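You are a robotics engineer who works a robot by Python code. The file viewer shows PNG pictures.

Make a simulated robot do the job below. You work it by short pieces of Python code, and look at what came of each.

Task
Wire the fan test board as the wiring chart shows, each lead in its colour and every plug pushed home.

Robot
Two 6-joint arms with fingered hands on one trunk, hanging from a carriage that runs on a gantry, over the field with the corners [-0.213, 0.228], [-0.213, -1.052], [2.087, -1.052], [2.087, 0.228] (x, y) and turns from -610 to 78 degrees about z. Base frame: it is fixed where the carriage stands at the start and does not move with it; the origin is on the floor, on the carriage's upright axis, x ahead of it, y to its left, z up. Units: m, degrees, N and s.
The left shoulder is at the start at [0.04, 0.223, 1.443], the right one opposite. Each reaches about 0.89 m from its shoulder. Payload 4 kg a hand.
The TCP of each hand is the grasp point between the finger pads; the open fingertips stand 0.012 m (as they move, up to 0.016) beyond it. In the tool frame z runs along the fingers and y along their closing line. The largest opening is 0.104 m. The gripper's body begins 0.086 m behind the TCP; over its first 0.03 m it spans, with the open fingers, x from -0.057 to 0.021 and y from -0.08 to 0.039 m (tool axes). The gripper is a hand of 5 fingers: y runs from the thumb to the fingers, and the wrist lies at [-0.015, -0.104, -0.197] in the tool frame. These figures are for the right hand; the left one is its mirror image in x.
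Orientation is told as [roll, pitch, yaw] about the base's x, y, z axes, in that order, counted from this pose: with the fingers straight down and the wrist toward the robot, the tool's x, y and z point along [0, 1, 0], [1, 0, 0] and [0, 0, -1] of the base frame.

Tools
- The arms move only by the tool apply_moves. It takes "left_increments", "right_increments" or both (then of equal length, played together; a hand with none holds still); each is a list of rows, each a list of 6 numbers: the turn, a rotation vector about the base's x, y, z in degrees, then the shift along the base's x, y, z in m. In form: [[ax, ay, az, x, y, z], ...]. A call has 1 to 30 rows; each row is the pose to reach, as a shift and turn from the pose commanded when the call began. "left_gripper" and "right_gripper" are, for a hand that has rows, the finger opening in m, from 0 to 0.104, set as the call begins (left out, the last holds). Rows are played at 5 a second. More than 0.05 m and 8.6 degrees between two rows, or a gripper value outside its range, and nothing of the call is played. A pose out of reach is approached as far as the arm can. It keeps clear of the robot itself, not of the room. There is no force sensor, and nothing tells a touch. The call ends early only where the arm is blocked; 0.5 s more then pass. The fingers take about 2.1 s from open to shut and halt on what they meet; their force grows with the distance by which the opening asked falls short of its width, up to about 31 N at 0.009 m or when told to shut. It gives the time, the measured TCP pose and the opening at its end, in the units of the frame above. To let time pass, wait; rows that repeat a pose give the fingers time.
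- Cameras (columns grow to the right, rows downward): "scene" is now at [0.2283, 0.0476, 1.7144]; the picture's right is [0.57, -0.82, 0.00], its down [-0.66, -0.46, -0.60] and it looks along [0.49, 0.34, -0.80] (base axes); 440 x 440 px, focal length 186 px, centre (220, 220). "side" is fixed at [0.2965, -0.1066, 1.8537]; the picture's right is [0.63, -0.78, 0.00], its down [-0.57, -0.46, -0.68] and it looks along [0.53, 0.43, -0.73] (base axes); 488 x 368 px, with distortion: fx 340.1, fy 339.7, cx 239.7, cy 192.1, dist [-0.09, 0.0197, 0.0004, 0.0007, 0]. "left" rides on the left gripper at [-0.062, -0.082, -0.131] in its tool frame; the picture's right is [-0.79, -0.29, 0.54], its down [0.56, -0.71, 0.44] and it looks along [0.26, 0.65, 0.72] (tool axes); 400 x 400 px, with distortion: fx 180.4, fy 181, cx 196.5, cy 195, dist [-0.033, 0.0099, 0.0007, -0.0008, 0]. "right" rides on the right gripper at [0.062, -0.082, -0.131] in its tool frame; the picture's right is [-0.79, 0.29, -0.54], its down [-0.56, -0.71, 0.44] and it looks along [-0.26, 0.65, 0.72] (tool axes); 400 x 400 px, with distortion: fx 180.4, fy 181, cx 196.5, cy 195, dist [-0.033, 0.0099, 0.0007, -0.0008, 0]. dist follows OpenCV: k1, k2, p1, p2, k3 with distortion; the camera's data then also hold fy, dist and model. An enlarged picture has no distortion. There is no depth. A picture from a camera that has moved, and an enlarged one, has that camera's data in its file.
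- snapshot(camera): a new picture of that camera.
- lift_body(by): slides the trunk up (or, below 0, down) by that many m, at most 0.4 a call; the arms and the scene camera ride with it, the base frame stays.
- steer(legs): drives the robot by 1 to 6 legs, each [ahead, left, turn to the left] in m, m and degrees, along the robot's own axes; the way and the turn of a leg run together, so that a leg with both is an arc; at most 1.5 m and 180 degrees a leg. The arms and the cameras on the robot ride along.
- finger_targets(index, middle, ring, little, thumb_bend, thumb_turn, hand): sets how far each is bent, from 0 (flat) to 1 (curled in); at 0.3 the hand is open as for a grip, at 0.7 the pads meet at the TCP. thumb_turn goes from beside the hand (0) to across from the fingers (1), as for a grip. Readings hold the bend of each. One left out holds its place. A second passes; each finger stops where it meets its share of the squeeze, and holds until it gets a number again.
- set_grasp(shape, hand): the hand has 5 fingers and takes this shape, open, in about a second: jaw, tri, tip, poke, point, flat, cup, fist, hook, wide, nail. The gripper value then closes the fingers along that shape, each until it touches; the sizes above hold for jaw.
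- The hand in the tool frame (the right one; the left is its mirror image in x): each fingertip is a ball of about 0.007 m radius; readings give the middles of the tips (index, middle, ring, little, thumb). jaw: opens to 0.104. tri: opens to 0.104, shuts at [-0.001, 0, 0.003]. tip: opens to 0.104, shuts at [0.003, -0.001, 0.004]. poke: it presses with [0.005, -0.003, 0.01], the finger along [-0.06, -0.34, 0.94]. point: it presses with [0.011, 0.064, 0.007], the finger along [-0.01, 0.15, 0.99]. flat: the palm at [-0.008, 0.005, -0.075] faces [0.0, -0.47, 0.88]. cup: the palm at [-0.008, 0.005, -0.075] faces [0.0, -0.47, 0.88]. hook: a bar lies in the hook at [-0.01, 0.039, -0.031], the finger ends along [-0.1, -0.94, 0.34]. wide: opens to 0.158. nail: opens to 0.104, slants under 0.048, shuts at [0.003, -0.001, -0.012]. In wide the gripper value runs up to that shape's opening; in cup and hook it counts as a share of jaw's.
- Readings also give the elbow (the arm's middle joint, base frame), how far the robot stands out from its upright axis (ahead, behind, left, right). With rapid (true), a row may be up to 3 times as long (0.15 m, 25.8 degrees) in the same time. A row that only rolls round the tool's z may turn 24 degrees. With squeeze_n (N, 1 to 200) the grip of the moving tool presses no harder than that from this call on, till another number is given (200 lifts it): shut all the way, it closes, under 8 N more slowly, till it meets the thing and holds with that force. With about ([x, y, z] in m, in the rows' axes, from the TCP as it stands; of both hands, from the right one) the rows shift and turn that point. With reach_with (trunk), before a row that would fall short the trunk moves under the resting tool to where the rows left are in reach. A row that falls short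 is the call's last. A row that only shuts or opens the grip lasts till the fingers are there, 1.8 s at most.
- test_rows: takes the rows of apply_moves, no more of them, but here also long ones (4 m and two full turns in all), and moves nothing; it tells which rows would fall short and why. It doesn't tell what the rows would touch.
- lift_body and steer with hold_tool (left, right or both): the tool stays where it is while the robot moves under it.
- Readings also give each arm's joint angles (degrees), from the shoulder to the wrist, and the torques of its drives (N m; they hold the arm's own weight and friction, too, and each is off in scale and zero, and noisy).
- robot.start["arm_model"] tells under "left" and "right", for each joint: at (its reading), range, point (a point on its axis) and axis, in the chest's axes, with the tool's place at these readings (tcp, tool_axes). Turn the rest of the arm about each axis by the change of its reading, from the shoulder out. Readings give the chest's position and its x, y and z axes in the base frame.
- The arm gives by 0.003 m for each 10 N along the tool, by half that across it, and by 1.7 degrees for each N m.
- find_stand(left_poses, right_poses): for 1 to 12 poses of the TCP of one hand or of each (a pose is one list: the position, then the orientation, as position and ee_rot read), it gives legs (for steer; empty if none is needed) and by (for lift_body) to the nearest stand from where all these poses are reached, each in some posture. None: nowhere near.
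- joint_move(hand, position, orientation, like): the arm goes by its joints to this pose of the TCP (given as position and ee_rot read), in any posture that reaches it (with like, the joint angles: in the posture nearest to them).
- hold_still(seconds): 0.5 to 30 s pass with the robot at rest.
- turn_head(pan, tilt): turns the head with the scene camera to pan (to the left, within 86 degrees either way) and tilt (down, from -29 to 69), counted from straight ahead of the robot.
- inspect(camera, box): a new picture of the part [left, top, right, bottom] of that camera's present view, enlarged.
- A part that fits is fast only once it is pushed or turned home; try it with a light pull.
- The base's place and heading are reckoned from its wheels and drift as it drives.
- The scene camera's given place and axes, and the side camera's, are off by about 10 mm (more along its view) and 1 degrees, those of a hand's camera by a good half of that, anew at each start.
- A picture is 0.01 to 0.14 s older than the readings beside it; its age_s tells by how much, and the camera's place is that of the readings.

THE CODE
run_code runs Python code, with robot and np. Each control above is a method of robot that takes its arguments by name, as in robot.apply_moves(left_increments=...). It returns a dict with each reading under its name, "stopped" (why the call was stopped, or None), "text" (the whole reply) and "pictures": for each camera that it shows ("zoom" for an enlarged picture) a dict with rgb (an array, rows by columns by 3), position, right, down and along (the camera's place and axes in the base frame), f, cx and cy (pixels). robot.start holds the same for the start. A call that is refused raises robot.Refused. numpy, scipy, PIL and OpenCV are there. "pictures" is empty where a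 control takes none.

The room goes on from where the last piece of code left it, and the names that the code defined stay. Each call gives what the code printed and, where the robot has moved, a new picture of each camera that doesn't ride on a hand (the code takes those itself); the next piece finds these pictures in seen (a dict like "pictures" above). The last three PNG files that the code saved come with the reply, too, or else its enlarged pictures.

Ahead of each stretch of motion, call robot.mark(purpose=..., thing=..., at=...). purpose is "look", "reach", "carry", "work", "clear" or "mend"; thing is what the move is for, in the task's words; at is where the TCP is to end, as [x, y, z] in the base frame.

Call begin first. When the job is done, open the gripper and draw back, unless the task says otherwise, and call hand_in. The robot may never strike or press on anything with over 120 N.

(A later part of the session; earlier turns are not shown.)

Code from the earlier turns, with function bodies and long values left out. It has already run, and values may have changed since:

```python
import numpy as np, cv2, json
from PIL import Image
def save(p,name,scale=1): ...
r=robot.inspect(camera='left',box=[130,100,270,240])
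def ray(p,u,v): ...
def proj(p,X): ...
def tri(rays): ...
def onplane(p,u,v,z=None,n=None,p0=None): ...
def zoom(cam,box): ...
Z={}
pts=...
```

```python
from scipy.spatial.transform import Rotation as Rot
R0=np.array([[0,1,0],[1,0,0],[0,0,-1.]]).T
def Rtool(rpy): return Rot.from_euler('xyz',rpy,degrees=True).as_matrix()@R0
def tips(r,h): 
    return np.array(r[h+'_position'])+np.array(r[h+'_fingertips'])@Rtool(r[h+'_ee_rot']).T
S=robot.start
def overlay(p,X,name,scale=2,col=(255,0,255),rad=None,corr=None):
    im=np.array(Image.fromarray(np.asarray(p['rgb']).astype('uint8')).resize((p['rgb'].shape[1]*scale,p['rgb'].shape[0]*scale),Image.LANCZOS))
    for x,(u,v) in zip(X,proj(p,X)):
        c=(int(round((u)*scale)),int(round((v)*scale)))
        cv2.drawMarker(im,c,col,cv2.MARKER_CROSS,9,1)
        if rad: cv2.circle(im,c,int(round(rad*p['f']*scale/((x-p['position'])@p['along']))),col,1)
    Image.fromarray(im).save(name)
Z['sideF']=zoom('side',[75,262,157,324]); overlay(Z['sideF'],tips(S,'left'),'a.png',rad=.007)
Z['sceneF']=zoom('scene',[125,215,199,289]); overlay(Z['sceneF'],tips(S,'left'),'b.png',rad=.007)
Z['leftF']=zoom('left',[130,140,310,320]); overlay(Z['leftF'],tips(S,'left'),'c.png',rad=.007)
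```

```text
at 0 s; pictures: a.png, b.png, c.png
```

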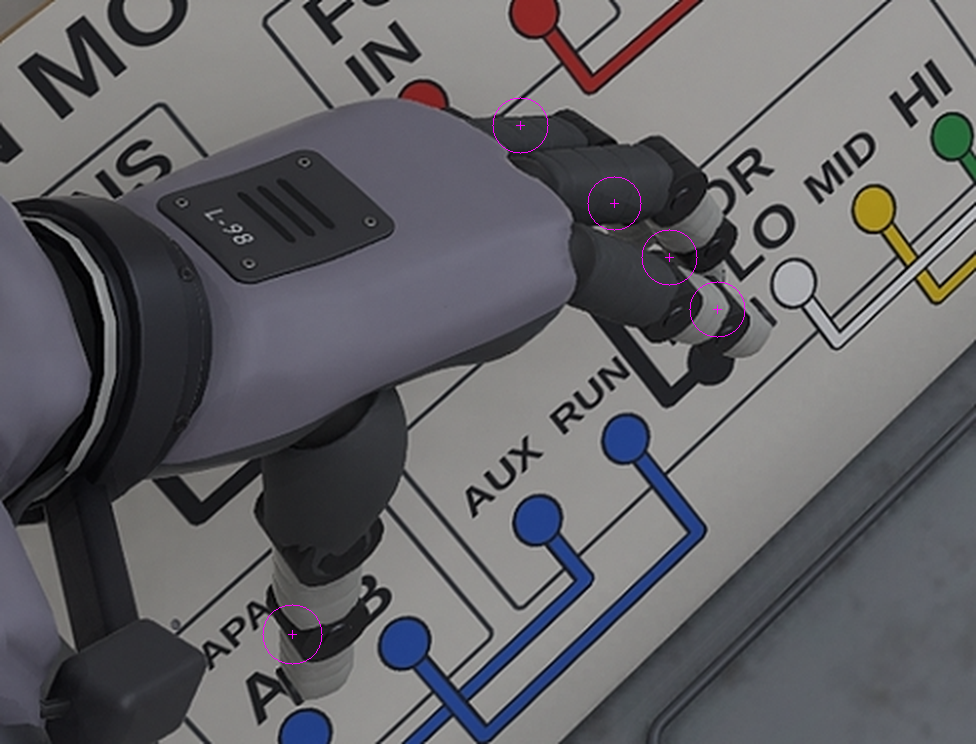

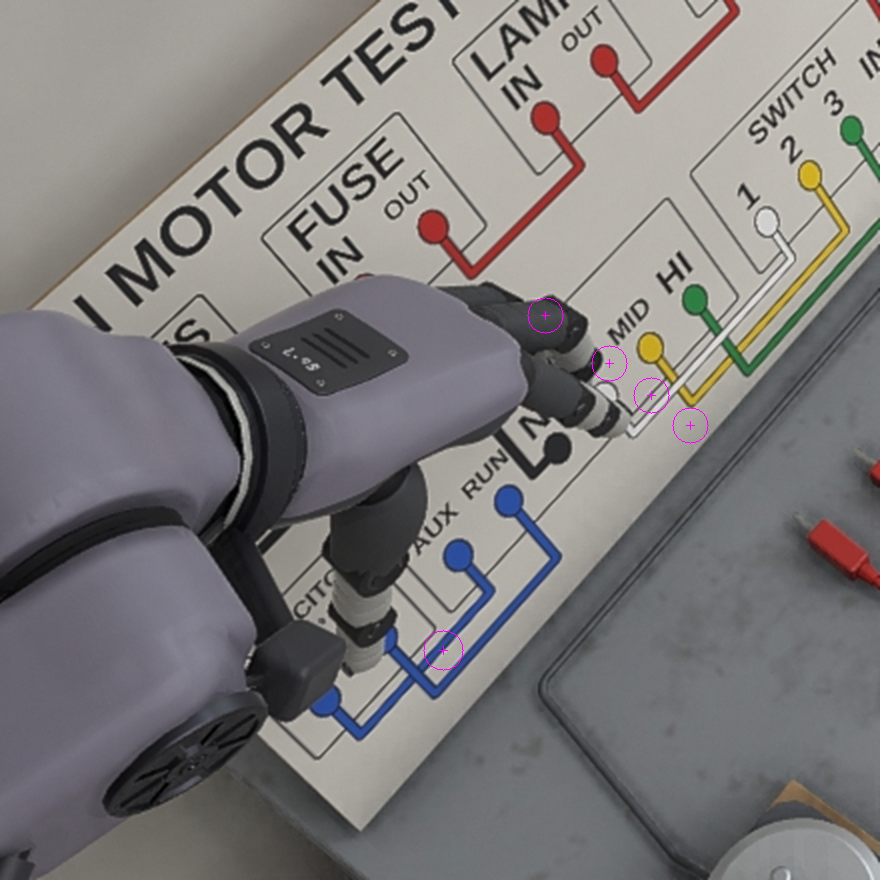

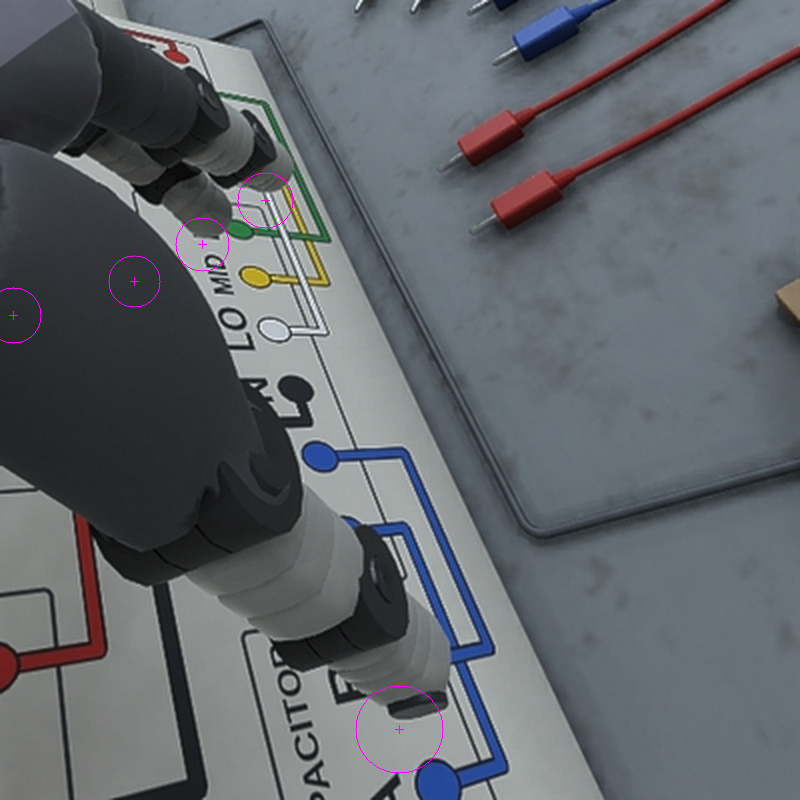

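```python
from scipy.optimize import least_squares
from scipy import ndimage as ndi
UP=['MN','ML','FI','FO','LI','LO','TI','TO']; LOW=['CA','CB','AUX','RUN','N','MLO','MID','HI','S1','S2','S3','SI']
def blob(p,u,v,r=9,dark=True):
    g=np.asarray(p['rgb']).astype(float).mean(2)
    x0,y0=max(0,int(u-r)),max(0,int(v-r)); w=g[y0:int(v+r)+1,x0:int(u+r)+1]
    bg=np.percentile(w,85); fg=np.percentile(w,8)
    m=ndi.binary_fill_holes(w<(bg+fg)/2); m=ndi.binary_opening(m,iterations=1)
    l,n=ndi.label(m)
    if n==0: return None
    cs=ndi.center_of_mass(m,l,range(1,n+1)); i=np.argmin([np.hypot(c[1]+x0+.5-u,c[0]+y0+.5-v) for c in cs])
    return cs[i][1]+x0+.5,cs[i][0]+y0+.5
OBS=[]
def add(pic,cam,name,u,v,s=1.0,sc=2): OBS.append((pic,cam,name,u/sc,v/sc,s))
sd=[(263,487),(326,437),(431,350),(486,305),(579,228),(628,188),(711,119),(755,83),(266,660),(316,616),(382,557),(426,518),(468,481),(509,444),(549,409),(587,375),(650,320),(686,288),(722,256),(757,226)]
sc_=[(221,581),(274,531),(364,444),(412,400),(490,325),(532,285),(602,218),(639,183),(213,760),(256,716),(312,659),(348,621),(384,584),(419,549),(452,515),(485,482),(537,427),(567,396),(598,365),(626,336)]
for n,a,b in zip(UP+LOW,sd,sc_):
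    for k,c,q in(('side2','side',a),('scene2','scene',b)):
        z=blob(Z[k],q[0]/2,q[1]/2,8)
        if np.hypot(z[0]-q[0]/2,z[1]-q[1]/2)>1.5: print('off',n,k,z,q); z=(q[0]/2,q[1]/2)
        add(Z[k],c,n,z[0],z[1],.5,1)
for n,q in {'MN':(382,475),'ML':(385,438),'FI':(390,385),'FO':(393,358),'LI':(397,320),'LO':(398,301),'CB':(582,633),'AUX':(572,592),'RUN':(566,563),'N':(560,536),'MLO':(555,512),'MID':(550,489),'HI':(545,469)}.items(): add(Z['left2'],'left',n,*q,1)
for k,v in pts.items():
    for n,c,(u,w) in zip(['side1','scene1','left1'],['side','scene','left'],v): add(Z[n],c,'p_'+k,u,w,1.2)
for k,v in {'k1':[(448,715),(385,809),(737,592)],'k2':[(491,676),(422,771),(724,566)],'g1':[(510,624),(432,723),(695,558)],'g2':[(540,581),(456,682),(678,540)],'r3':[(651,472),(546,575),(648,483)],'r4':[(674,432),(562,538),(631,472)],'b3':[(757,499),(651,598),(708,411)],'b4':[(790,467),(679,566),(697,394)],'r5':[(886,381),(756,484),(680,354)],'r6':[(922,354),(789,457),(676,335)]}.items():
    for n,c,(u,w) in zip(['side2','scene2','left2'],['side','scene','left'],v): add(Z[n],c,'p_'+k,u,w,1.2)
for k,v in {'w1':[(908,562),(801,649)],'w2':[(934,528),(820,618)]}.items():
    for n,c,(u,w) in zip(['side2','scene2'],['side','scene'],v): add(Z[n],c,'p_'+k,u,w,1.2)
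for k,v in {'cRUN':[(625,438),(508,500),(320,456)],'cMID':[(873,209),(650,348),(254,277)],'cHI':[(951,136),(694,300),(239,229)],'cLO':[(794,283),None,(274,329)],'cAUX':[(537,519),(458,555),None],'cFO':[(534,13),(433,227),None]}.items():
    for n,c,q in zip(['sideF','sceneF','leftF'],['side','scene','left'],v):
        if q: add(Z[n],c,k,*q,1)
add(Z['side2'],'side','TL',168,416);add(Z['scene2'],'scene','TL',143,500);add(Z['left2'],'left','TL',131,319)
add(Z['side2'],'side','TLb',101,377);add(Z['scene2'],'scene','TLb',69,464);add(Z['left2'],'left','TLb',55,411)
add(Z['scene2'],'scene','TR',698,8);add(Z['left2'],'left','TR',288,121)
add(Z['side2'],'side','BR',781,265);add(Z['scene2'],'scene','BR',642,377)
FIX={'lidx':tips(S,'left')[0],'lth':tips(S,'left')[4],'lmid':tips(S,'left')[1]}
add(Z['sideF'],'side','lidx',742,333,3);add(Z['sideF'],'side','lth',318,670,3)
add(Z['sceneF'],'scene','lidx',612,420,3);add(Z['sceneF'],'scene','lth',362,654,3)
add(Z['leftF'],'left','lidx',266,165,4);add(Z['leftF'],'left','lmid',205,211,4);add(Z['leftF'],'left','lth',405,672,6)
CAL={c:np.zeros(6) for c in['side','scene','left','right']}
def corr(p,cam,cal=None):
    d=(cal or CAL)[cam]
    B=np.array([p['right'],p['down'],p['along']]).T
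    U,_,Vt=np.linalg.svd(B);B=U@Vt
    B2=B@Rot.from_rotvec(d[:3]).as_matrix()
    q=dict(p);q['position']=np.array(p['position'])+B@d[3:];q['right'],q['down'],q['along']=B2.T
    return q
def BA(OBS,FIX,extra=None,verbose=True):
    names=sorted({o[2] for o in OBS}-set(FIX))
    names=[n for n in names if sum(o[2]==n for o in OBS)>1]
    ob=[o for o in OBS if o[2] in names or o[2] in FIX]
    P0=np.array([tri([ray(corr(o[0],o[1]),o[3],o[4]) for o in ob if o[2]==n])[0] for n in names])
    cams=list(CAL); groups={}
    for o in ob: groups.setdefault(id(o[0]),[]).append(o)
    def un(x): 
        P=dict(zip(names,x[24:].reshape(-1,3)));P.update(FIX)
        return {c:x[6*i:6*i+6] for i,c in enumerate(cams)},P
    def f(x):
        cal,P=un(x);res=[]
        for g in groups.values():
            q=corr(g[0][0],g[0][1],cal)
            res.append(((proj(q,np.array([P[o[2]] for o in g]))-np.array([o[3:5] for o in g]))/np.array([o[5] for o in g])[:,None]).ravel())
        for c in cams:
            k=1 if c in('side','scene') else .6
            res.append(cal[c]/(k*np.array([.015]*3+[.008,.008,.012])))
        if extra: res.append(np.array(extra(P)))
        return np.concatenate(res)
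    s=least_squares(f,np.r_[np.concatenate([CAL[c] for c in cams]),P0.ravel()],loss='soft_l1',x_scale=.01)
    cal,P=un(s.x)
    if verbose:
        print('cost',s.cost,len(s.fun))
        for c in cams: print(c,np.degrees(cal[c][:3]).round(2),(cal[c][3:]*1000).round(1))
    return cal,P
def ex(P):
    zs=np.array([P[k][2] for k in P if k.startswith('p_') and k[2]!='w'])
    r=list((zs-zs.mean())/.0015)
    for row in(UP,LOW):
        z=np.array([P[k][2] for k in row]); r+=list((z-z.mean())/.0003)
    A=np.array([P[k] for k in UP+LOW]); c=np.polyfit(A[:,0],A[:,1],1); r+=list((A[:,1]-np.polyval(c,A[:,0]))/.0003)
    return r
cal,P=BA(OBS,FIX,ex); CAL.update(cal)
for k in UP+LOW+[k for k in P if k not in UP+LOW]: print(k,P[k].round(4))
```

```text
cost 14.5804169905429 354
side [ 0.29 -0.21  0.63] [-1.4  3.4  5.4]
scene [-0.43  1.18  0.01] [11.1 -4.2  3.1]
left [-0.25 -0.08  0.4 ] [-1.1  7.8 -1.1]
right [-0. -0. -0.] [ 0.  0. -0.]
MN [0.8009 0.5229 1.0004]
ML [0.8512 0.5229 1.0004]
FI [0.9416 0.5229 1.0004]
FO [0.9913 0.5228 1.0004]
LI [1.0824 0.5228 1.0004]
LO [1.1327 0.5227 1.0005]
TI [1.2227 0.5226 1.0004]
TO [1.273  0.5226 1.0004]
CA [0.7808 0.5229 0.867 ]
CB [0.8239 0.5229 0.867 ]
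AUX [0.8839 0.5229 0.867 ]
RUN [0.9248 0.5228 0.867 ]
N [0.966  0.5228 0.867 ]
MLO [1.0073 0.5228 0.867 ]
MID [1.0483 0.5227 0.867 ]
HI [1.0892 0.5227 0.867 ]
S1 [1.1583 0.5226 0.867 ]
S2 [1.2017 0.5226 0.867 ]
S3 [1.2449 0.5226 0.867 ]
SI [1.2879 0.5226 0.867 ]
BR [1.316  0.5175 0.8133]
TL [0.7486 0.524  1.0976]
TLb [0.7469 0.5711 1.0985]
TR [1.3271 0.524  1.1005]
cAUX [0.4056 0.4725 0.8552]
cFO [0.4824 0.5299 0.956 ]
cHI [0.5536 0.4726 0.8543]
cLO [0.4945 0.472  0.8551]
cMID [0.5239 0.4726 0.8546]
cRUN [0.4348 0.4711 0.8575]
p_b1 [0.5837 0.311  0.8082]
p_b2 [0.6232 0.3043 0.8081]
p_b3 [1.1134 0.3959 0.808 ]
p_b4 [1.1522 0.3953 0.8086]
p_g1 [0.9271 0.4575 0.8084]
p_g2 [0.9669 0.4644 0.8086]
p_k1 [0.8482 0.441  0.809 ]
p_k2 [0.8882 0.4402 0.8085]
p_r1 [0.5105 0.3624 0.8085]
p_r2 [0.551  0.3589 0.8083]
p_r3 [1.0901 0.4682 0.8078]
p_r4 [1.1298 0.4784 0.8082]
p_r5 [1.2632 0.3901 0.8079]
p_r6 [1.3031 0.3837 0.8087]
p_w1 [1.1259 0.2854 0.8119]
p_w2 [1.1655 0.2894 0.8072]
p_y1 [0.6716 0.3313 0.8084]
p_y2 [0.7031 0.3547 0.8087]
lidx [0.4559 0.4091 0.9626]
lth [0.3392 0.4212 0.9631]
lmid [0.4573 0.4302 0.9619]
at 0 s; pictures: none, as the robot has not moved
```

```python
def ortho(pics,x0,x1,y0,y1,z,res=.001):
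    xs=np.arange(x0,x1,res);ys=np.arange(y1,y0,-res);X,Y=np.meshgrid(xs,ys)
    W=np.stack([X.ravel(),Y.ravel(),np.full(X.size,z)],1)
    out=np.zeros(X.shape+(3,),np.uint8)
    for q in pics:
        uv=proj(q,W).reshape(X.shape+(2,)).astype('float32')-.5
        h,w=q['rgb'].shape[:2]
        ok=(uv[...,0]>=0)&(uv[...,0]<=w-1)&(uv[...,1]>=0)&(uv[...,1]<=h-1)&(((W-q['position'])@q['along']).reshape(X.shape)>0)
        im=cv2.remap(np.asarray(q['rgb']).astype('uint8'),uv[...,0],uv[...,1],cv2.INTER_CUBIC)
        out[ok]=im[ok]
    return out
def grid(im,x0,x1,y0,y1,res,step=.05):
    im=im.copy()
    for x in np.arange(np.ceil(x0/step)*step,x1,step):
        u=int(round((x-x0)/res)); cv2.line(im,(u,0),(u,8),(255,255,0),1); cv2.putText(im,'%.2f'%x,(u-14,20),0,.35,(255,255,0),1)
        for y in np.arange(np.ceil(y0/step)*step,y1,step): cv2.drawMarker(im,(u,int(round((y1-y)/res))),(255,255,0),cv2.MARKER_CROSS,5,1)
    for y in np.arange(np.ceil(y0/step)*step,y1,step):
        v=int(round((y1-y)/res)); cv2.putText(im,'%.2f'%y,(0,v+4),0,.35,(255,255,0),1)
    return im
def topview(cam,x0,x1,y0,y1,z=.808,res=.001,tile=80,name='top.png',step=.05):
    p=corr(robot.snapshot(camera=cam)['pictures'][cam],cam)
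    uv=proj(p,np.array([[x,y,z] for x in np.linspace(x0,x1,8) for y in np.linspace(y0,y1,8)]))
    h,w=p['rgb'].shape[:2]; lo=np.maximum(uv.min(0),0);hi=np.minimum(uv.max(0),[w,h]);pics=[p]
    tw,th=tile,int(tile*h/w)
    for u in np.arange(lo[0],hi[0],tw-6):
        for v in np.arange(lo[1],hi[1],th-6):
            u_,v_=min(u,w-tw),min(v,h-th)
            c=onplane(p,u_+tw/2,v_+th/2,z=z)
            if c[0]<x0-.25 or c[0]>x1+.25 or c[1]<y0-.25 or c[1]>y1+.25: continue
            pics.append(corr(zoom(cam,[u_,v_,u_+tw,v_+th]),cam))
    im=ortho(pics,x0,x1,y0,y1,z,res)
    Image.fromarray(grid(im,x0,x1,y0,y1,res,step)).save(name); return pics
_=topview('side',.25,1.45,-.02,.65,tile=110)
q=zoom('side',[175,235,205,262]); save(q,'a.png',2); print(onplane(corr(q,'side'),*np.array(q['rgb'].shape[1::-1])/2,z=.805))
```

```text
[0.71766691 0.47872556 0.805     ]
at 0 s; pictures: top.png, a.png
```

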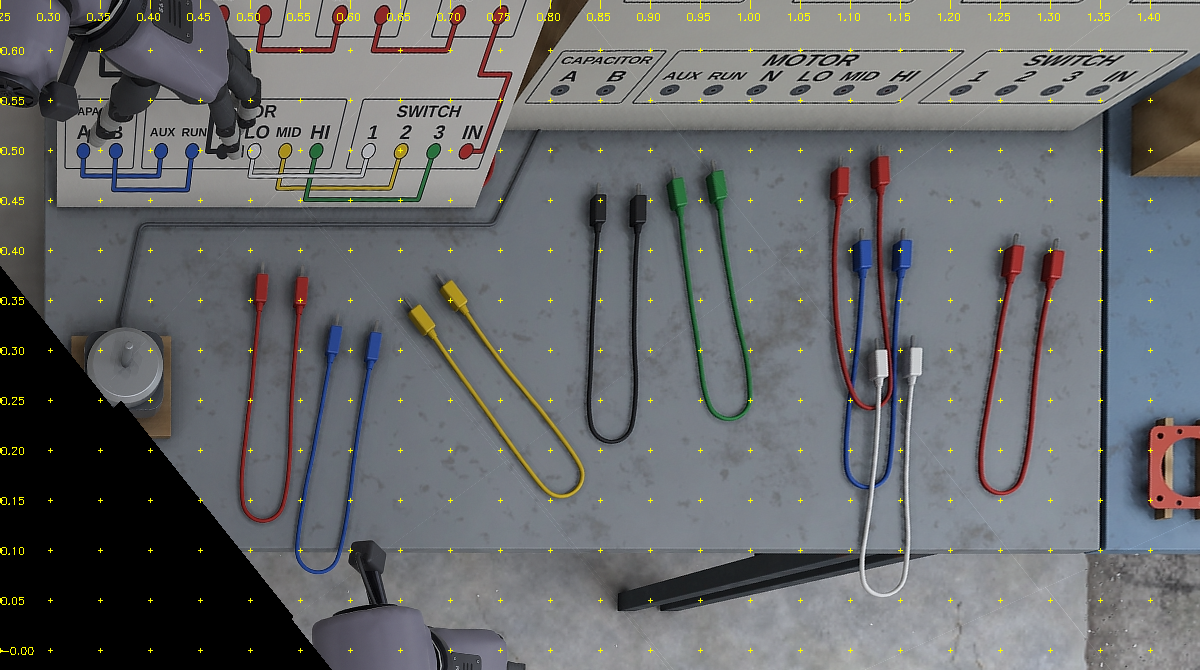

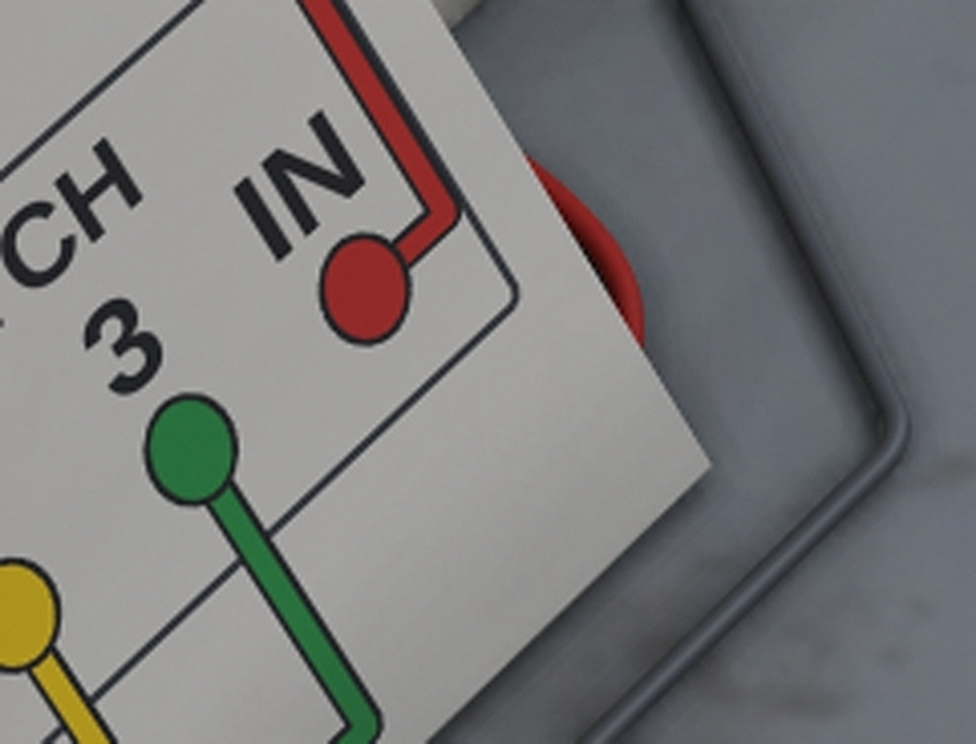

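```python
import time
AM=S['arm_model']
def rodr(a,t):
    K=np.array([[0,-a[2],a[1]],[a[2],0,-a[0]],[-a[1],a[0],0]]);return np.eye(3)+np.sin(t)*K+(1-np.cos(t))*K@K
JI=[0,1,3,4,5,6]
ARM={}
for h in AM:
    m=AM[h];U,_,Vt=np.linalg.svd(np.array(m['tool_axes']).T)
    ARM[h]=dict(at=np.array(m['at'])[JI],rng=np.array(m['range'])[JI],pt=np.array(m['point'])[JI],ax=np.array([np.array(m['axis'][i])/np.linalg.norm(m['axis'][i]) for i in JI]),tcp=np.array(m['tcp']),R=U@Vt)
def fk(h,q):
    m=ARM[h];R=np.eye(3);t=np.zeros(3);ps=[];as_=[]
    for i in range(6):
        ps.append(R@m['pt'][i]+t);as_.append(R@m['ax'][i])
        Ri=rodr(m['ax'][i],np.radians(q[i]-m['at'][i]));t=t+R@(m['pt'][i]-Ri@m['pt'][i]);R=R@Ri
    return R@m['tcp']+t,R@m['R'],np.array(ps),np.array(as_)
def ik(h,p,R,q0,it=40):
    q=np.array(q0,float);rg=ARM[h]['rng']
    for _ in range(it):
        P_,R_,ps,ax=fk(h,q);e=np.r_[p-P_,.2*Rot.from_matrix(R@R_.T).as_rotvec()]
        if np.linalg.norm(e)<1e-4:break
        J=np.vstack([np.cross(ax,P_-ps).T,.2*ax.T]);dq=J.T@np.linalg.solve(J@J.T+1e-5*np.eye(6),e)
        dq*=min(1,.4/np.abs(dq).max());q=np.clip(q+np.degrees(dq),rg[:,0],rg[:,1])
    return q,np.linalg.norm(e)
def Rz(a): return rodr(np.array([0,0,1.]),np.radians(a))
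def Rx(a): return rodr(np.array([1.,0,0]),np.radians(a))
def Ry(a): return rodr(np.array([0,1.,0]),np.radians(a))
TH=32
def Rg(yaw=0,th=None,roll=0): return Rz(yaw)@Ry(roll)@Rx(TH if th is None else th)@R0
print(Rg().round(2))
tg=[(P[k]+[0,-.02,0],0) for k in['CA','SI','MN','TO','MID']]+[(P['p_r1'],-5),(P['p_r6'],-8),(P['p_y1'],35),(P['p_w1'],0),(np.array([.95,.2,.81]),0),(np.array([.95,.3,.81]),50),(np.array([.95,.3,.81]),-40)]
def evalstand(x,y,hd,z,tg,seeds,h='right'):
    best=None
    for q0 in seeds:
        qs=[];q=q0;ok=True
        for p,yw in tg:
            R=Rg(yw) if np.isscalar(yw) else yw
            q,e=ik(h,Rz(-hd)@(p-[x,y,z]),Rz(-hd)@R,q);qs.append(q)
            if e>1e-3: ok=False;break
        if ok:
            qs=np.array(qs);rg=ARM[h]['rng'];mg=min((qs-rg[:,0]).min(),(rg[:,1]-qs).min(),np.abs(qs[:,4]).min(),qs[:,2].min()-15)
            if best is None or mg>best[0]:best=(mg,qs)
    return best
seeds=[ARM['right']['at'],np.array([20,20,80,-20,-55,10.])]
out=[];t0=time.time()
for hd in(0,20,40,60,76):
  for x in(.4,.5,.6,.7):
    for y in(-.15,0,.15):
      for z in(1.25,1.35,1.44):
        b=evalstand(x,y,hd,z,tg,seeds)
        if b: out.append((round(b[0],1),x,y,hd,z,b[1]))
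out.sort(key=lambda o:-o[0]);print(time.time()-t0)
for o in out[:15]: print(o[:5],o[5].min(0).round(),o[5].max(0).round())
```

```text
[[ 0.    1.    0.  ]
 [ 0.85  0.    0.53]
 [ 0.53  0.   -0.85]]
13.438482284545898
at 0 s; pictures: none, as the robot has not moved
```

```python
rs=np.random.RandomState(0)
def iks(h,p,R,n=14):
    sol=[];rg=ARM[h]['rng']
    for i in range(n):
        q0=np.array([rs.uniform(-20,80),rs.uniform(-10,70),rs.uniform(30,110),rs.uniform(-150,150),rs.choice([-60,60]),rs.uniform(-150,150)])
        q,e=ik(h,p,R,q0,50)
        if e<1e-3 and not any(np.abs(q-s).max()<3 for s in sol): sol.append(q)
    return sol
for st in[(.5,0,20,1.35),(.55,.15,0,1.35),(.5,.2,30,1.35)]:
    x,y,hd,z=st;print(st)
    for p,yw in tg:
        print(p.round(2),yw,[s.round().tolist() for s in iks('right',Rz(-hd)@(p-[x,y,z]),Rz(-hd)@Rg(yw))])
```

```text
(0.5, 0, 20, 1.35)
[0.78 0.5  0.87] 0 []
[1.29 0.5  0.87] 0 []
[0.8 0.5 1. ] 0 []
[1.27 0.5  1.  ] 0 []
[1.05 0.5  0.87] 0 []
[0.51 0.36 0.81] -5 []
[1.3  0.38 0.81] -8 []
[0.67 0.33 0.81] 35 []
[1.13 0.29 0.81] 0 []
[0.95 0.2  0.81] 0 []
[0.95 0.3  0.81] 50 [[27.0, -15.0, 40.0, -143.0, 48.0, 144.0]]
[0.95 0.3  0.81] -40 []
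(0.55, 0.15, 0, 1.35)
[0.78 0.5  0.87] 0 []
[1.29 0.5  0.87] 0 []
[0.8 0.5 1. ] 0 []
[1.27 0.5  1.  ] 0 []
[1.05 0.5  0.87] 0 []
[0.51 0.36 0.81] -5 []
[1.3  0.38 0.81] -8 []
[0.67 0.33 0.81] 35 []
[1.13 0.29 0.81] 0 []
[0.95 0.2  0.81] 0 [[-14.0, -17.0, 92.0, -158.0, 44.0, 170.0]]
[0.95 0.3  0.81] 50 [[12.0, -20.0, 60.0, -150.0, 68.0, 133.0]]
[0.95 0.3  0.81] -40 []
(0.5, 0.2, 30, 1.35)
[0.78 0.5  0.87] 0 []
[1.29 0.5  0.87] 0 []
[0.8 0.5 1. ] 0 []
[1.27 0.5  1.  ] 0 []
[1.05 0.5  0.87] 0 []
[0.51 0.36 0.81] -5 []
[1.3  0.38 0.81] -8 []
[0.67 0.33 0.81] 35 [[-44.0, -19.0, 106.0, -139.0, 39.0, 142.0]]
[1.13 0.29 0.81] 0 [[10.0, 0.0, 79.0, 6.0, -41.0, 38.0], [10.0, 15.0, 71.0, -152.0, 36.0, -151.0]]
[0.95 0.2  0.81] 0 [[-23.0, 23.0, 105.0, -160.0, 34.0, -133.0], [-23.0, -2.0, 110.0, 5.0, -40.0, 37.0]]
[0.95 0.3  0.81] 50 [[-1.0, 2.0, 97.0, 42.0, -70.0, -14.0], [1.0, 14.0, 77.0, -119.0, 59.0, 150.0]]
[0.95 0.3  0.81] -40 [[-16.0, -18.0, 107.0, 134.0, 50.0, -94.0]]
at 0 s; pictures: none, as the robot has not moved
```

```python
def margin(q,h='right'):
    rg=ARM[h]['rng'];return min((q-rg[:,0]).min(),(rg[:,1]-q).min(),abs(q[4])-5,q[2]-15)
def ev2(x,y,hd,z,tg,q0):
    ms=[]
    for p,yw in tg:
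        q,e=ik('right',Rz(-hd)@(p-[x,y,z]),Rz(-hd)@Rg(yw),q0,30);ms.append(margin(q) if e<1e-3 else -1-e*1000)
    return np.array(ms)
out=[];t0=time.time()
for q0 in(np.array([10,20,80,20,-50,30.]),np.array([10,30,80,-150,50,-150.])):
 for hd in(45,60,76,90):
  for x in(.5,.6,.7,.8,.9):
    for y in(-.1,.05,.2):
      for z in(1.25,1.35,1.44):
        m=ev2(x,y,hd,z,tg[:10],q0);out.append((m.min().round(),(m>3).sum(),x,y,hd,z,q0[3],m.round()))
out.sort(key=lambda o:(-o[1],-o[0]));print(time.time()-t0)
for o in out[:25]: print(o)
```

```text
82.48184466362
(np.float64(-210.0), np.int64(8), 0.5, 0.05, 90, 1.35, np.float64(20.0), array([   7.,   25.,    4.,   42.,   52., -210.,   17.,  -26.,    5.,
          8.]))
(np.float64(-262.0), np.int64(7), 0.5, -0.1, 90, 1.25, np.float64(20.0), array([  10.,  -40.,   10.,   27.,   45., -262.,   25.,  -64.,   33.,
         20.]))
(np.float64(-137.0), np.int64(6), 0.5, -0.1, 90, 1.44, np.float64(20.0), array([  15., -137.,   14.,  -56.,    7., -110., -125.,   10.,   20.,
         28.]))
(np.float64(-149.0), np.int64(6), 0.5, 0.05, 90, 1.44, np.float64(20.0), array([  12.,  -49.,    8.,   34.,   40., -149.,  -53.,   11.,    3.,
          2.]))
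(np.float64(-243.0), np.int64(6), 0.6, 0.05, 90, 1.44, np.float64(20.0), array([   0.,   21.,  -73.,   47.,   33., -243.,   15.,    0.,   14.,
          6.]))
(np.float64(-274.0), np.int64(6), 0.6, 0.05, 76, 1.44, np.float64(20.0), array([ -76.,    6., -172.,   47.,   21., -274.,   10.,  -16.,   25.,
         22.]))
(np.float64(-287.0), np.int64(6), 0.5, 0.05, 76, 1.25, np.float64(20.0), array([-111.,   38., -153.,   45.,   35., -287.,   39., -202.,   28.,
         14.]))
(np.float64(-287.0), np.int64(6), 0.6, 0.05, 90, 1.35, np.float64(20.0), array([ -66.,   39., -138.,   42.,   36., -287.,   33.,  -92.,   19.,
         10.]))
(np.float64(-308.0), np.int64(6), 0.6, 0.05, 76, 1.35, np.float64(20.0), array([-156.,   38., -256.,   47.,   20., -308.,   34., -225.,   38.,
         17.]))
(np.float64(-341.0), np.int64(6), 0.6, -0.1, 90, 1.25, np.float64(20.0), array([ -26.,   37.,  -43.,   41.,   33., -341.,   50., -212.,   33.,
         15.]))
(np.float64(-368.0), np.int64(6), 0.5, 0.2, 60, 1.35, np.float64(20.0), array([-152.,   29., -368.,   50.,   25., -216.,   21.,  -64.,   24.,
         13.]))
(np.float64(-378.0), np.int64(6), 0.6, 0.05, 60, 1.35, np.float64(20.0), array([-265.,   15., -378.,   28.,    5., -338.,   28., -299.,   28.,
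          6.]))
(np.float64(-405.0), np.int64(6), 0.6, 0.2, 60, 1.35, np.float64(20.0), array([-221.,   40., -292.,   44.,    9., -405.,   31., -153.,   28.,
          8.]))
(np.float64(-412.0), np.int64(6), 0.7, 0.05, 76, 1.44, np.float64(20.0), array([-173.,   30., -269.,   37.,   10., -412.,   27., -100.,   27.,
          9.]))
(np.float64(-452.0), np.int64(6), 0.5, 0.2, 45, 1.25, np.float64(20.0), array([-452.,   30., -302.,   30.,    5., -292.,   38., -196.,   36.,
         13.]))
(np.float64(-672.0), np.int64(6), 0.6, 0.05, 76, 1.25, np.float64(20.0), array([-246.,   51., -331.,   33.,   18., -378.,   51., -672.,   24.,
          7.]))
(np.float64(-182.0), np.int64(5), 0.5, 0.05, 76, 1.44, np.float64(20.0), array([   3.,  -69.,  -45.,   30.,   32., -182., -176.,    3.,   16.,
         24.]))
(np.float64(-187.0), np.int64(5), 0.5, -0.1, 90, 1.35, np.float64(20.0), array([  12.,  -95.,   12.,   -2.,   42., -187.,  -59.,    1.,   38.,
         33.]))
(np.float64(-237.0), np.int64(5), 0.5, 0.05, 76, 1.35, np.float64(20.0), array([ -41.,   -8., -100.,   48.,   33., -237.,   17.,  -93.,   32.,
         21.]))
(np.float64(-275.0), np.int64(5), 0.6, -0.1, 90, 1.35, np.float64(20.0), array([   2.,   -5.,  -16.,   46.,   32., -275.,   28.,  -94.,   46.,
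         19.]))
(np.float64(-280.0), np.int64(5), 0.6, -0.1, 90, 1.44, np.float64(20.0), array([   7.,  -97.,    2.,   28.,   26., -280., -264.,    1.,   32.,
         22.]))
(np.float64(-286.0), np.int64(5), 0.6, 0.2, 60, 1.25, np.float64(20.0), array([-273.,   44., -286.,   29.,    4., -278.,   48., -233.,   20.,
        -10.]))
(np.float64(-294.0), np.int64(5), 0.6, 0.2, 76, 1.35, np.float64(20.0), array([-155.,   39., -214.,   34.,   26., -294.,   28., -134.,   10.,
        -27.]))
(np.float64(-342.0), np.int64(5), 0.7, 0.2, 76, 1.44, np.float64(20.0), array([-155.,   33., -218.,   34.,   11., -342.,   24., -184.,    8.,
        -75.]))
(np.float64(-344.0), np.int64(5), 0.5, 0.2, 60, 1.25, np.float64(20.0), array([-344.,   48., -230.,   40.,   25., -268.,   40., -137.,   26.,
        -13.]))
at 0 s; pictures: none, as the robot has not moved
```

```python
def wmap(hd,zc,zt,yw,q0,h='right',R=None,xs=np.arange(0,.96,.05),ys=np.arange(.6,.04,-.1)):
    print('hd',hd,'chest',zc,'z',zt,'yaw',yw,'q4',q0[3]);print('     '+' '.join('%4.2f'%x for x in xs))
    for y in ys:
        row=[]
        for x in xs:
            q,e=ik(h,Rz(-hd)@np.array([x,y,zt-zc]),Rz(-hd)@(Rg(yw) if R is None else R),q0,25);row.append('%4d'%margin(q,h) if e<1e-3 else '   .')
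        print('%4.2f '%y+' '.join(row))
qa=np.array([10,20,80,20,-50,30.]);qb=np.array([10,30,80,-150,50,-150.])
for q0 in(qa,qb):
  for zc in(1.3,1.44):
    for zt in(.81,1.0): wmap(77,zc,zt,0,q0)
```

```text
hd 77 chest 1.3 z 0.81 yaw 0 q4 20.0
     0.00 0.05 0.10 0.15 0.20 0.25 0.30 0.35 0.40 0.45 0.50 0.55 0.60 0.65 0.70 0.75 0.80 0.85 0.90 0.95
0.60    .    .    .    .    .    .    4    9   14   18   23   18    0    .    .    .    .    .    .    .
0.50    .    .    .    .    .    .    1    7   13   20   26   31   36   37   24    .    .    .    .    .
0.40    .    .    .    .    .    .    .    6   14   22   30   37   44   43   38   31   21    .    .    .
0.30    .    .    .    .    .    .    .    6   17   27   36   40   45   41   35   30   25   20    .    .
0.20    .    .    .    .    .    .    .    9   22   26   26   25   24   25   25   19   15   14   14    .
0.10    .    .    .    .    .    .    4    6    7    6    4    0    .    .    .    .    .    0   11    .
hd 77 chest 1.3 z 1.0 yaw 0 q4 20.0
     0.00 0.05 0.10 0.15 0.20 0.25 0.30 0.35 0.40 0.45 0.50 0.55 0.60 0.65 0.70 0.75 0.80 0.85 0.90 0.95
0.60    .    .    .    .    .    .    .    3   10   16   23   28   33   38   24    .    .    .    .    .
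0.50    .    .    .    .    .    .    .    .    8   18   26   32   35   40   45   48   31    .    .    .
0.40    .    .    .    .    .    .    .    .    7   21   23   26   31   37   43   49   54   44   14    .
0.30    .    .    .    .    .    .    .    .    3    4    6    .    .    .    .    .    .   37   41    .
0.20    .    .    .    .    .    .    .    .    .    .    .    .    .    .    .    .    .    .    .   30
0.10    .    .    .    .    .    .    .    .    .    .    .    .    .    .    .    .    .    .    .    .
hd 77 chest 1.44 z 0.81 yaw 0 q4 20.0
     0.00 0.05 0.10 0.15 0.20 0.25 0.30 0.35 0.40 0.45 0.50 0.55 0.60 0.65 0.70 0.75 0.80 0.85 0.90 0.95
0.60    .    .    .    .    .    .    .    .    .    .    .    .    .    .    .    .    .    .    .    .
0.50    .    .    .    .    1    5    9   13   18   20   13   -2    .    .    .    .    .    .    .    .
0.40    .    .    .    .    .    3    8   13   19   24   28   24   18    9    .    .    .    .    .    .
0.30    .    .    .    .    .    4    9   15   21   27   28   24   20   14    6   -9    .    .    .    .
0.20    .    .    .    .    1    6   12   19   26   26   24   21   16   10    1    .    .    .    .    .
0.10    .    .    .    .    .    0    5    8    9    8    5    0    .    .    .    .    5    .    .    .
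hd 77 chest 1.44 z 1.0 yaw 0 q4 20.0
     0.00 0.05 0.10 0.15 0.20 0.25 0.30 0.35 0.40 0.45 0.50 0.55 0.60 0.65 0.70 0.75 0.80 0.85 0.90 0.95
0.60    .    .    .    .    .    .    2    7   12   18   23   28   23    3    .    .    .    .    .    .
0.50    .    .    .    .    .    .    .    4   12   19   26   32   38   42   38   21    .    .    .    .
0.40    .    .    .    .    .    .    .    2   12   22   31   40   47   51   46   40   34    6    .    .
0.30    .    .    .    .    .    .    .    1   15   24   27   31   36   43   41   36   31   28    7    .
0.20    .    .    .    .    .    .    .    3   14   16   19   17    2    .    .    .   15   15   19    .
0.10    .    .    .    .    .    .    .    3    3    .    .    .    .    .    .    .    .    .    9    .
hd 77 chest 1.3 z 0.81 yaw 0 q4 -150.0
     0.00 0.05 0.10 0.15 0.20 0.25 0.30 0.35 0.40 0.45 0.50 0.55 0.60 0.65 0.70 0.75 0.80 0.85 0.90 0.95
0.60    .    .    .    .    .    .    .    .    .    .    .    .    .    .    .    .    .    .    .    .
0.50    .    .    .    .    .    .    .    .    .    .    .    .    .    .    .    .    .    .    .    .
0.40    .    .    .    .    .    .    .    .    .    .    .    .    .    .    .    7    9    .    .    .
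0.30    .    .    .    .    .    .    .    .    .    .    .    .    .    .    3   14   18    4    .    .
0.20    .    .    .    .    .    .    .    .    .    .    .    .    .    .    .    5    7    5    .    .
0.10    .    .    .    .    .    .    .    .    .    .    .    .    .    .    .    .    .    .    .    .
hd 77 chest 1.3 z 1.0 yaw 0 q4 -150.0
     0.00 0.05 0.10 0.15 0.20 0.25 0.30 0.35 0.40 0.45 0.50 0.55 0.60 0.65 0.70 0.75 0.80 0.85 0.90 0.95
0.60    .    .    .    .    .    .    .    .    .    .    .    .    .    .    .    .    .    .    .    .
0.50    .    .    .    .    .    .    .    .    .    .    .    .    .    .    .    1    3    .    .    .
0.40    .    .    .    .    .    .    .    .    .    .    .    2    7   11   15   18   21   22   -7    .
0.30    .    .    .    .    .    .    .    .    .    1    9    .    .    .    .    .    .   31   24    .
0.20    .    .    .    .    .    .    .    .    .    .    .    .    .    .    .    .    .    .    .    3
0.10    .    .    .    .    .    .    .    .    .    .    .    .    .    .    .    .    .    .    .    .
hd 77 chest 1.44 z 0.81 yaw 0 q4 -150.0
     0.00 0.05 0.10 0.15 0.20 0.25 0.30 0.35 0.40 0.45 0.50 0.55 0.60 0.65 0.70 0.75 0.80 0.85 0.90 0.95
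0.60    .    .    .    .    .    .    .    .    .    .    .    .    .    .    .    .    .    .    .    .
0.50    .    .    .    .    .    .    .    .    .    .    .    .    .    .    .    .    .    .    .    .
0.40    .    .    .    .    .    .    .    .    .    .    .    .    .    .    .    .    .    .    .    .
0.30    .    .    .    .    .    .    .    .    .    .    .    .    .    .    1    .    .    .    .    .
0.20    .    .    .    .    .    .    .    .    .    .    .    .    .    .    .    .    .    .    .    .
0.10    .    .    .    .    .    .    .    .    .    .    .    .    .    .    .    .    .    .    .    .
hd 77 chest 1.44 z 1.0 yaw 0 q4 -150.0
     0.00 0.05 0.10 0.15 0.20 0.25 0.30 0.35 0.40 0.45 0.50 0.55 0.60 0.65 0.70 0.75 0.80 0.85 0.90 0.95
0.60    .    .    .    .    .    .    .    .    .    .    .    .    .    .    .    .    .    .    .    .
0.50    .    .    .    .    .    .    .    .    .    .    .    .    .    .    .    .    .    .    .    .
0.40    .    .    .    .    .    .    .    .    .    .    .    .    .    .    3    9   17    .    .    .
0.30    .    .    .    .    .    .    .    .    .    .    .    .    .    1    8   17   24   20    .    .
0.20    .    .    .    .    .    .    .    .    .    .    .    .    .    .    .    .    8    9    .    .
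0.10    .    .    .    .    .    .    .    .    .    .    .    .    .    .    .    .    .    0    .    .
at 0 s; pictures: none, as the robot has not moved
```

```python
tgA=[(P[k]+[0,-.02,0],0) for k in['SI','TO','MLO','S3']]+[(P['p_r6'],-8),(P['p_w1'],0),(P['p_r3'],0),(P['p_g1'],3),(np.array([1.31,.25,.81]),0),(np.array([1.2,.33,.95]),0),(np.array([1.29,.4,1.0]),0)]
out=[]
for x in(.54,.57,.6,.63,.66):
    for y in(0,.03,.06,.09,.12):
      for z in(1.3,1.34,1.38,1.42):
        m=ev2(x,y,77,z,tgA,qa);out.append((m.min().round(),x,y,z,m.round()))
out.sort(key=lambda o:-o[0])
for o in out[:10]: print(o)
x,y,z=out[0][1:4]
for p,yw in tgA:
    q,e=ik('right',Rz(-77)@(p-[x,y,z]),Rz(-77)@Rg(yw),qa);print(p.round(2),q.round(),'elbow',(Rz(77)@fk('right',q)[2][2]+[x,y,z]).round(2))
for d in([-.15,-.05,.1],[-.18,0,.06],[-.12,-.05,.12]):
    q,e=ik('left',np.array([.398,.42,.966-1.443])+d,R0,ARM['left']['at']);print(d,q.round(),e,fk('left',q)[2][2].round(2))
```

```text
(np.float64(14.0), 0.54, 0.03, 1.34, array([23., 54., 23., 36., 27., 39., 34., 14., 16., 37., 54.]))
(np.float64(13.0), 0.54, 0, 1.3, array([24., 50., 22., 38., 35., 43., 33., 13., 24., 35., 49.]))
(np.float64(12.0), 0.57, 0.03, 1.38, array([20., 52., 19., 32., 22., 34., 30., 12., 13., 39., 52.]))
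(np.float64(10.0), 0.57, 0, 1.34, array([22., 50., 18., 36., 31., 42., 30., 10., 22., 36., 51.]))
(np.float64(10.0), 0.57, 0.03, 1.34, array([34., 50., 19., 40., 32., 40., 31., 10., 19., 33., 49.]))
(np.float64(10.0), 0.57, 0.06, 1.38, array([28., 55., 20., 34., 24., 33., 32., 12., 10., 36., 50.]))
(np.float64(9.0), 0.6, 0, 1.38, array([18., 47., 15., 32., 26., 37., 26.,  9., 19., 39., 53.]))
(np.float64(9.0), 0.6, 0.03, 1.38, array([30., 50., 15., 36., 27., 36., 27.,  9., 17., 35., 49.]))
(np.float64(9.0), 0.6, 0.06, 1.38, array([33., 52., 16., 38., 28., 34., 28.,  9., 14., 32., 45.]))
(np.float64(9.0), 0.6, 0.09, 1.38, array([35., 51., 16., 39., 28., 32., 29.,  9., 11., 26., 41.]))
[1.29 0.5  0.87] [ 34.  26.  38.  -5. -34.  84.] elbow [0.96 0.17 1.1 ]
[1.27 0.5  1.  ] [ 28.  33.  71.   3. -61.  82.] elbow [0.98 0.14 1.1 ]
[1.01 0.5  0.87] [  8.  -0.  85. -35. -59.  97.] elbow [0.78 0.1  1.  ]
[1.24 0.5  0.87] [ 25.  24.  53.  -8. -41.  89.] elbow [0.94 0.14 1.07]
[1.3  0.38 0.81] [ 14.  32.  50.  -8. -32. 103.] elbow [0.96 0.07 1.06]
[1.13 0.29 0.81] [-25.  30.  95. -19. -44. 119.] elbow [ 0.91 -0.11  1.06]
[1.09 0.47 0.81] [  7.  11.  73. -27. -47. 103.] elbow [0.85 0.07 1.01]
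[0.93 0.46 0.81] [ -3.  -9.  85. -47. -50. 102.] elbow [0.72 0.04 1.  ]
[1.31 0.25 0.81] [-15.  46.  66.   4. -21. 109.] elbow [ 1.   -0.07  1.1 ]
[1.2  0.33 0.95] [-25.  58. 107.   5. -55. 125.] elbow [ 1.04 -0.09  1.16]
[1.29 0.4  1.  ] [  4.  51.  88.  17. -59.  96.] elbow [1.04 0.   1.13]
[-0.15, -0.05, 0.1] [-66.  76. 141.  -8. -22.  64.] 0.16121995595171612 [-0.02  0.56 -0.06]
[-0.18, 0, 0.06] [-65.  62. 133. -14. -18.  63.] 0.15066575827563172 [-0.09  0.53 -0.1 ]
[-0.12, -0.05, 0.12] [-66.  85. 142.   9. -25.  63.] 0.17177401413756435 [ 0.02  0.57 -0.04]
at 0 s; pictures: none, as the robot has not moved
```

```python
from scipy.optimize import minimize
def rpy_of(R): return Rot.from_matrix(R@R0.T).as_euler('xyz',degrees=True)
ql0=ARM['left']['at']
def handpts(p,R,h='left'):
    s=-1 if h=='left' else 1
    L=np.array([[0,-.068,.01],[.02,.074,.01],[-.06,.07,-.01],[.08,-.1,-.14],[-.06,.03,-.1]])*[s,1,1]
    return p+L@R.T
def cost(q):
    p,R,ps,_=fk('left',q);H=np.vstack([handpts(p,R),ps[3:]-[0,0,.05]]);B=H@Rz(77).T+[0,.04,1.35]
    c=((q-ql0)**2).sum()*1e-4+1e3*(np.maximum(B[:,1]-.47,0)**2).sum()+1e3*(np.maximum(1.0-B[:,2],0)**2).sum()+1e3*(np.maximum(np.hypot(H[:,0],H[:,1])-.56,0)**2).sum()+1e3*(np.maximum(.24-H[:,1],0)**2).sum()
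    return c
rg=ARM['left']['rng']
s=minimize(cost,ql0,bounds=[(a+8,b-8) for a,b in rg]);qL=s.x;p,R,ps,_=fk('left',qL)
print(qL.round(),s.fun,p.round(3),rpy_of(R).round(),ps.round(2));print((handpts(p,R)@Rz(77).T+[0,.04,1.35]).round(2))
STA=np.array([.57,.04,1.36])
pre=np.array([1.2,.3,.96])
pr=Rz(-77)@(pre-STA);Rr=Rz(-77)@Rg(-6);qR,e=ik('right',pr,Rr,qa);print(qR.round(),e,pr,rpy_of(Rr))
```

```text
[-54.  28. 136.  21.  18.  18.] 0.6990035567792117 [ 0.318  0.252 -0.292] [-40. -55.  12.] [[ 0.04  0.15  0.  ]
 [ 0.04  0.22  0.  ]
 [-0.19  0.38 -0.2 ]
 [-0.1   0.36 -0.25]
 [ 0.12  0.35 -0.29]
 [ 0.17  0.33 -0.29]]
[[-0.17  0.37  1.  ]
 [-0.15  0.44  1.12]
 [-0.23  0.47  1.1 ]
 [-0.2   0.22  1.07]
 [-0.28  0.39  1.11]]
[-35.  61. 114.  -2. -61. 140.] 4.51785735392423e-06 [ 0.39505538 -0.55536587 -0.4       ] [ 32.   0. -83.]
at 0 s; pictures: none, as the robot has not moved
```

```python
from scipy.spatial.transform import Slerp
LAST={'r':S}
def pose(h='right',r=None):
    r=r or LAST['r'];return np.array(r[h+'_position']),Rtool(r[h+'_ee_rot'])
def brief(r,h='right'):
    print('t',r['time'],'stop',r['stopped'],r[h+'_position'],r[h+'_ee_rot'],'w',r[h+'_gripper_width'],'q',np.round(r[h+'_joint angles']).tolist(),'base',r['robot x, y, heading'],r['chest position'][2])
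def do(fn,show=True,**k):
    r=getattr(robot,fn)(**k);LAST['r']=r
    if show: brief(r)
    return r
def rows_for(p0,Ra,wps,vmax=.04,amax=7.,blend=.0,ease=True):
    # wps: list of (pos,R[,speed per row]); smooth polyline with rounded corners
    Ps=[p0]+[np.array(w[0],float) for w in wps];Rs=[Ra]+[w[1] for w in wps];vs=[w[2] if len(w)>2 else vmax for w in wps]
    T=[0.]
    for i in range(len(wps)):
        a=np.degrees(Rot.from_matrix(Rs[i+1]@Rs[i].T).magnitude());T.append(T[-1]+max(np.linalg.norm(Ps[i+1]-Ps[i])/vs[i],a/amax,.3))
    T=np.array(T);sl=Slerp(T,Rot.from_matrix(np.array(Rs)));Ps=np.array(Ps)
    w=1.6 if ease else 0.01
    n=int(np.ceil(T[-1]+w));ts=np.linspace(-w/2,T[-1]+w/2,n+1)[1:];out=[]
    for t in ts:
        u=np.clip(t+np.linspace(-w/2,w/2,9),0,T[-1]);p=np.array([np.interp(u,T,Ps[:,j]).mean() for j in range(3)]);R=sl(u).mean().as_matrix()
        out.append(np.r_[np.degrees(Rot.from_matrix(R@Ra.T).as_rotvec()),p-p0].round(5).tolist())
    return out
CMD={}
def go(wps,h='right',grip=None,test=False,vmax=.04,amax=7.,start=None,hold=0,**k):
    p0,Ra=start or CMD.get(h) or pose(h)
    rows=rows_for(p0,Ra,wps,vmax,amax);rows+=[rows[-1]]*hold
    if test: return robot.test_rows(**{h+'_increments':rows})['text'],len(rows)
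    assert len(rows)<=30,len(rows)
    kw={h+'_increments':rows};kw.update(k)
    if grip is not None: kw[h+'_gripper']=grip
    r=do('apply_moves',show=False,**kw);brief(r,h)
    CMD[h]=(np.array(wps[-1][0],float),wps[-1][1]) if not r['stopped'] else None
    if r['stopped']: print(r['text'])
    return r
pL,RL,_,_=fk('left',qL);pL=pL+[0,0,1.443]
wl=[(pL,RL)]
print(go(wl,'left',test=True))
pre=np.array([1.262,.325,.93]);pr=Rz(-77)@(pre-STA);Rr=Rz(-77)@Rg(-6);qR,e=ik('right',pr,Rr,qa);print(qR.round(),e,pr)
robot.mark(purpose='clear',thing='left hand away from the wiring chart',at=pL.round(3).tolist())
r=go(wl,'left')
robot.mark(purpose='reach',thing='red lead',at=pre.tolist())
r=do('joint_move',hand='right',position=(pr+[0,0,1.443]).tolist(),orientation=rpy_of(Rr).tolist(),like=[qR[0],qR[1],0]+qR[2:].tolist())
r=do('set_grasp',shape='tip',hand='right');print(r['text'])
```

```text
("left hand would fall short: row 5, 8, 9, 10, 11 (row 5: the arm can't take that pose from this posture; short by 0.009 m and 2.0 degrees; another posture of the arm reaches the last pose; with reach_with the robot looks for a place from which the rows are in reach)\nleft fingertips at the last pose, as now bent (base frame): [[0.349, 0.25, 1.2], [0.357, 0.267, 1.193], [0.362, 0.287, 1.187], [0.354, 0.316, 1.183], [0.286, 0.245, 1.101]]", 11)
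[-20.  50.  98.   1. -54. 122.] 4.721723634004001e-07 [ 0.4333616  -0.61015303 -0.43      ]
t 1.7 stop None [0.3657, 0.3572, 1.0368] [-11.9, -22.0, -0.7] w 0.1036 q [-45.0, 52.0, 0.0, 120.0, -22.0, -13.0, 78.0] base [-0.0002, 0.0004, -0.2] 1.4428
t 7.7 stop None [0.4331, -0.6107, 1.0131] [31.9, -0.1, -83.1] w 0.1039 q [-20.0, 50.0, 0.0, 97.0, 1.0, -54.0, 122.0] base [-0.0002, 0.0004, -0.2] 1.4428
t 8.6 stop None [0.4331, -0.6106, 1.0129] [31.9, -0.1, -83.1] w 0.0991 q [-20.0, 50.0, 0.0, 97.0, 1.0, -54.0, 122.0] base [-0.0002, 0.0004, -0.2] 1.4428
time: 8.6
left_position: [0.3658, 0.357, 1.0369]
left_ee_rot: [-11.9, -22.0, -0.7]
left_gripper_width: 0.1036
left_shape: jaw
left_bend: [0.3, 0.3, 0.3, 0.3, 0.3, 0.98]
left_fingertips: [[-0.011, 0.0578, 0.0035], [0.0101, 0.0592, 0.0042], [0.0309, 0.0593, 0.0005], [0.0546, 0.0545, -0.0191], [0.0009, -0.0589, 0.003]]
left_joint angles: [-45.3, 51.9, 0.0, 119.2, -23.6, -13.1, 79.7]
left_joint torques: [0.91, 8.45, -0.18, 5.53, -0.65, 0.39, 0.01]
left_elbow: [-0.0902, 0.497, 1.2711]
right_position: [0.4331, -0.6106, 1.0129]
right_ee_rot: [31.9, -0.1, -83.1]
right_gripper_width: 0.0991
right_shape: tip
right_bend: [0.32, 0.92, 0.92, 0.93, 0.3, 0.98]
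right_fingertips: [[0.0109, 0.0576, 0.0031], [-0.0096, -0.0038, -0.046], [-0.0265, -0.0072, -0.0492], [-0.0417, -0.0095, -0.0571], [0.0003, -0.0589, 0.0018]]
right_joint angles: [-19.8, 50.4, 0.0, 97.4, 0.9, -53.5, 122.0]
right_joint torques: [3.96, 9.67, 0.68, 6.63, -1.24, 0.13, -0.15]
right_elbow: [-0.0042, -0.4864, 1.2258]
trunk travel left (down, up): [-0.616, 0.184]
robot x, y, heading: [-0.0002, 0.0004, -0.2]
stands out: [0.461, 0.165, 0.574, 0.675]
chest position: [0.0006, 0.0002, 1.4428]
chest axes: [[1.0, 0.0, 0.0], [0.0, 1.0, 0.0], [0.0, 0.0, 1.0]]
head pan, tilt: [34.9, 53.0]
at 9 s; pictures: scene, side
```

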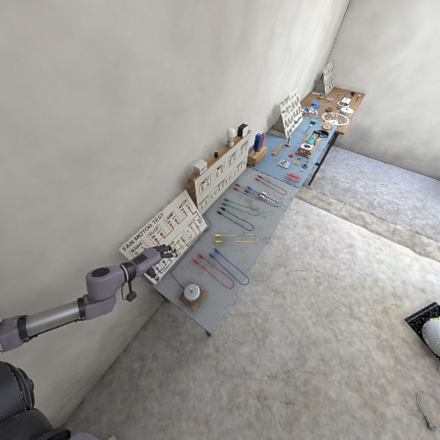

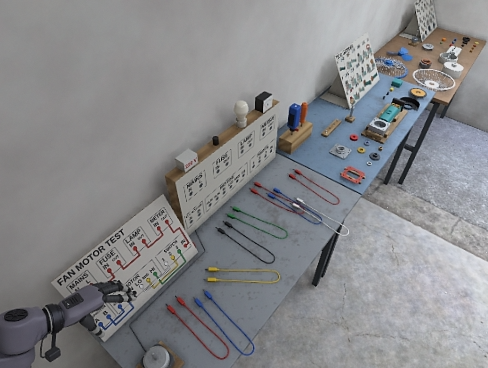

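```python
CMD['left']=None
robot.mark(purpose='clear',thing='left hand away from the wiring chart',at=pL.round(3).tolist())
r=do('joint_move',show=False,hand='left',position=pL.tolist(),orientation=rpy_of(RL).tolist(),like=[qL[0],qL[1],0]+qL[2:].tolist());brief(r,'left');print(r['stands out'])
q=zoom('side',[45,190,205,345]);save(q,'a.png',2)
q=zoom('right',[130,130,330,330]);overlay(q,tips(r,'right'),'b.png',rad=.007)
```

```text
t 10.3 stop None [0.3169, 0.2522, 1.1522] [-39.4, -54.5, 12.3] w 0.1036 q [-54.0, 28.0, 0.0, 136.0, 20.0, 18.0, 18.0] base [-0.0002, 0.0004, -0.2] 1.4431
[0.461, 0.265, 0.454, 0.674]
at 10 s; pictures: scene, side, a.png, b.png
```

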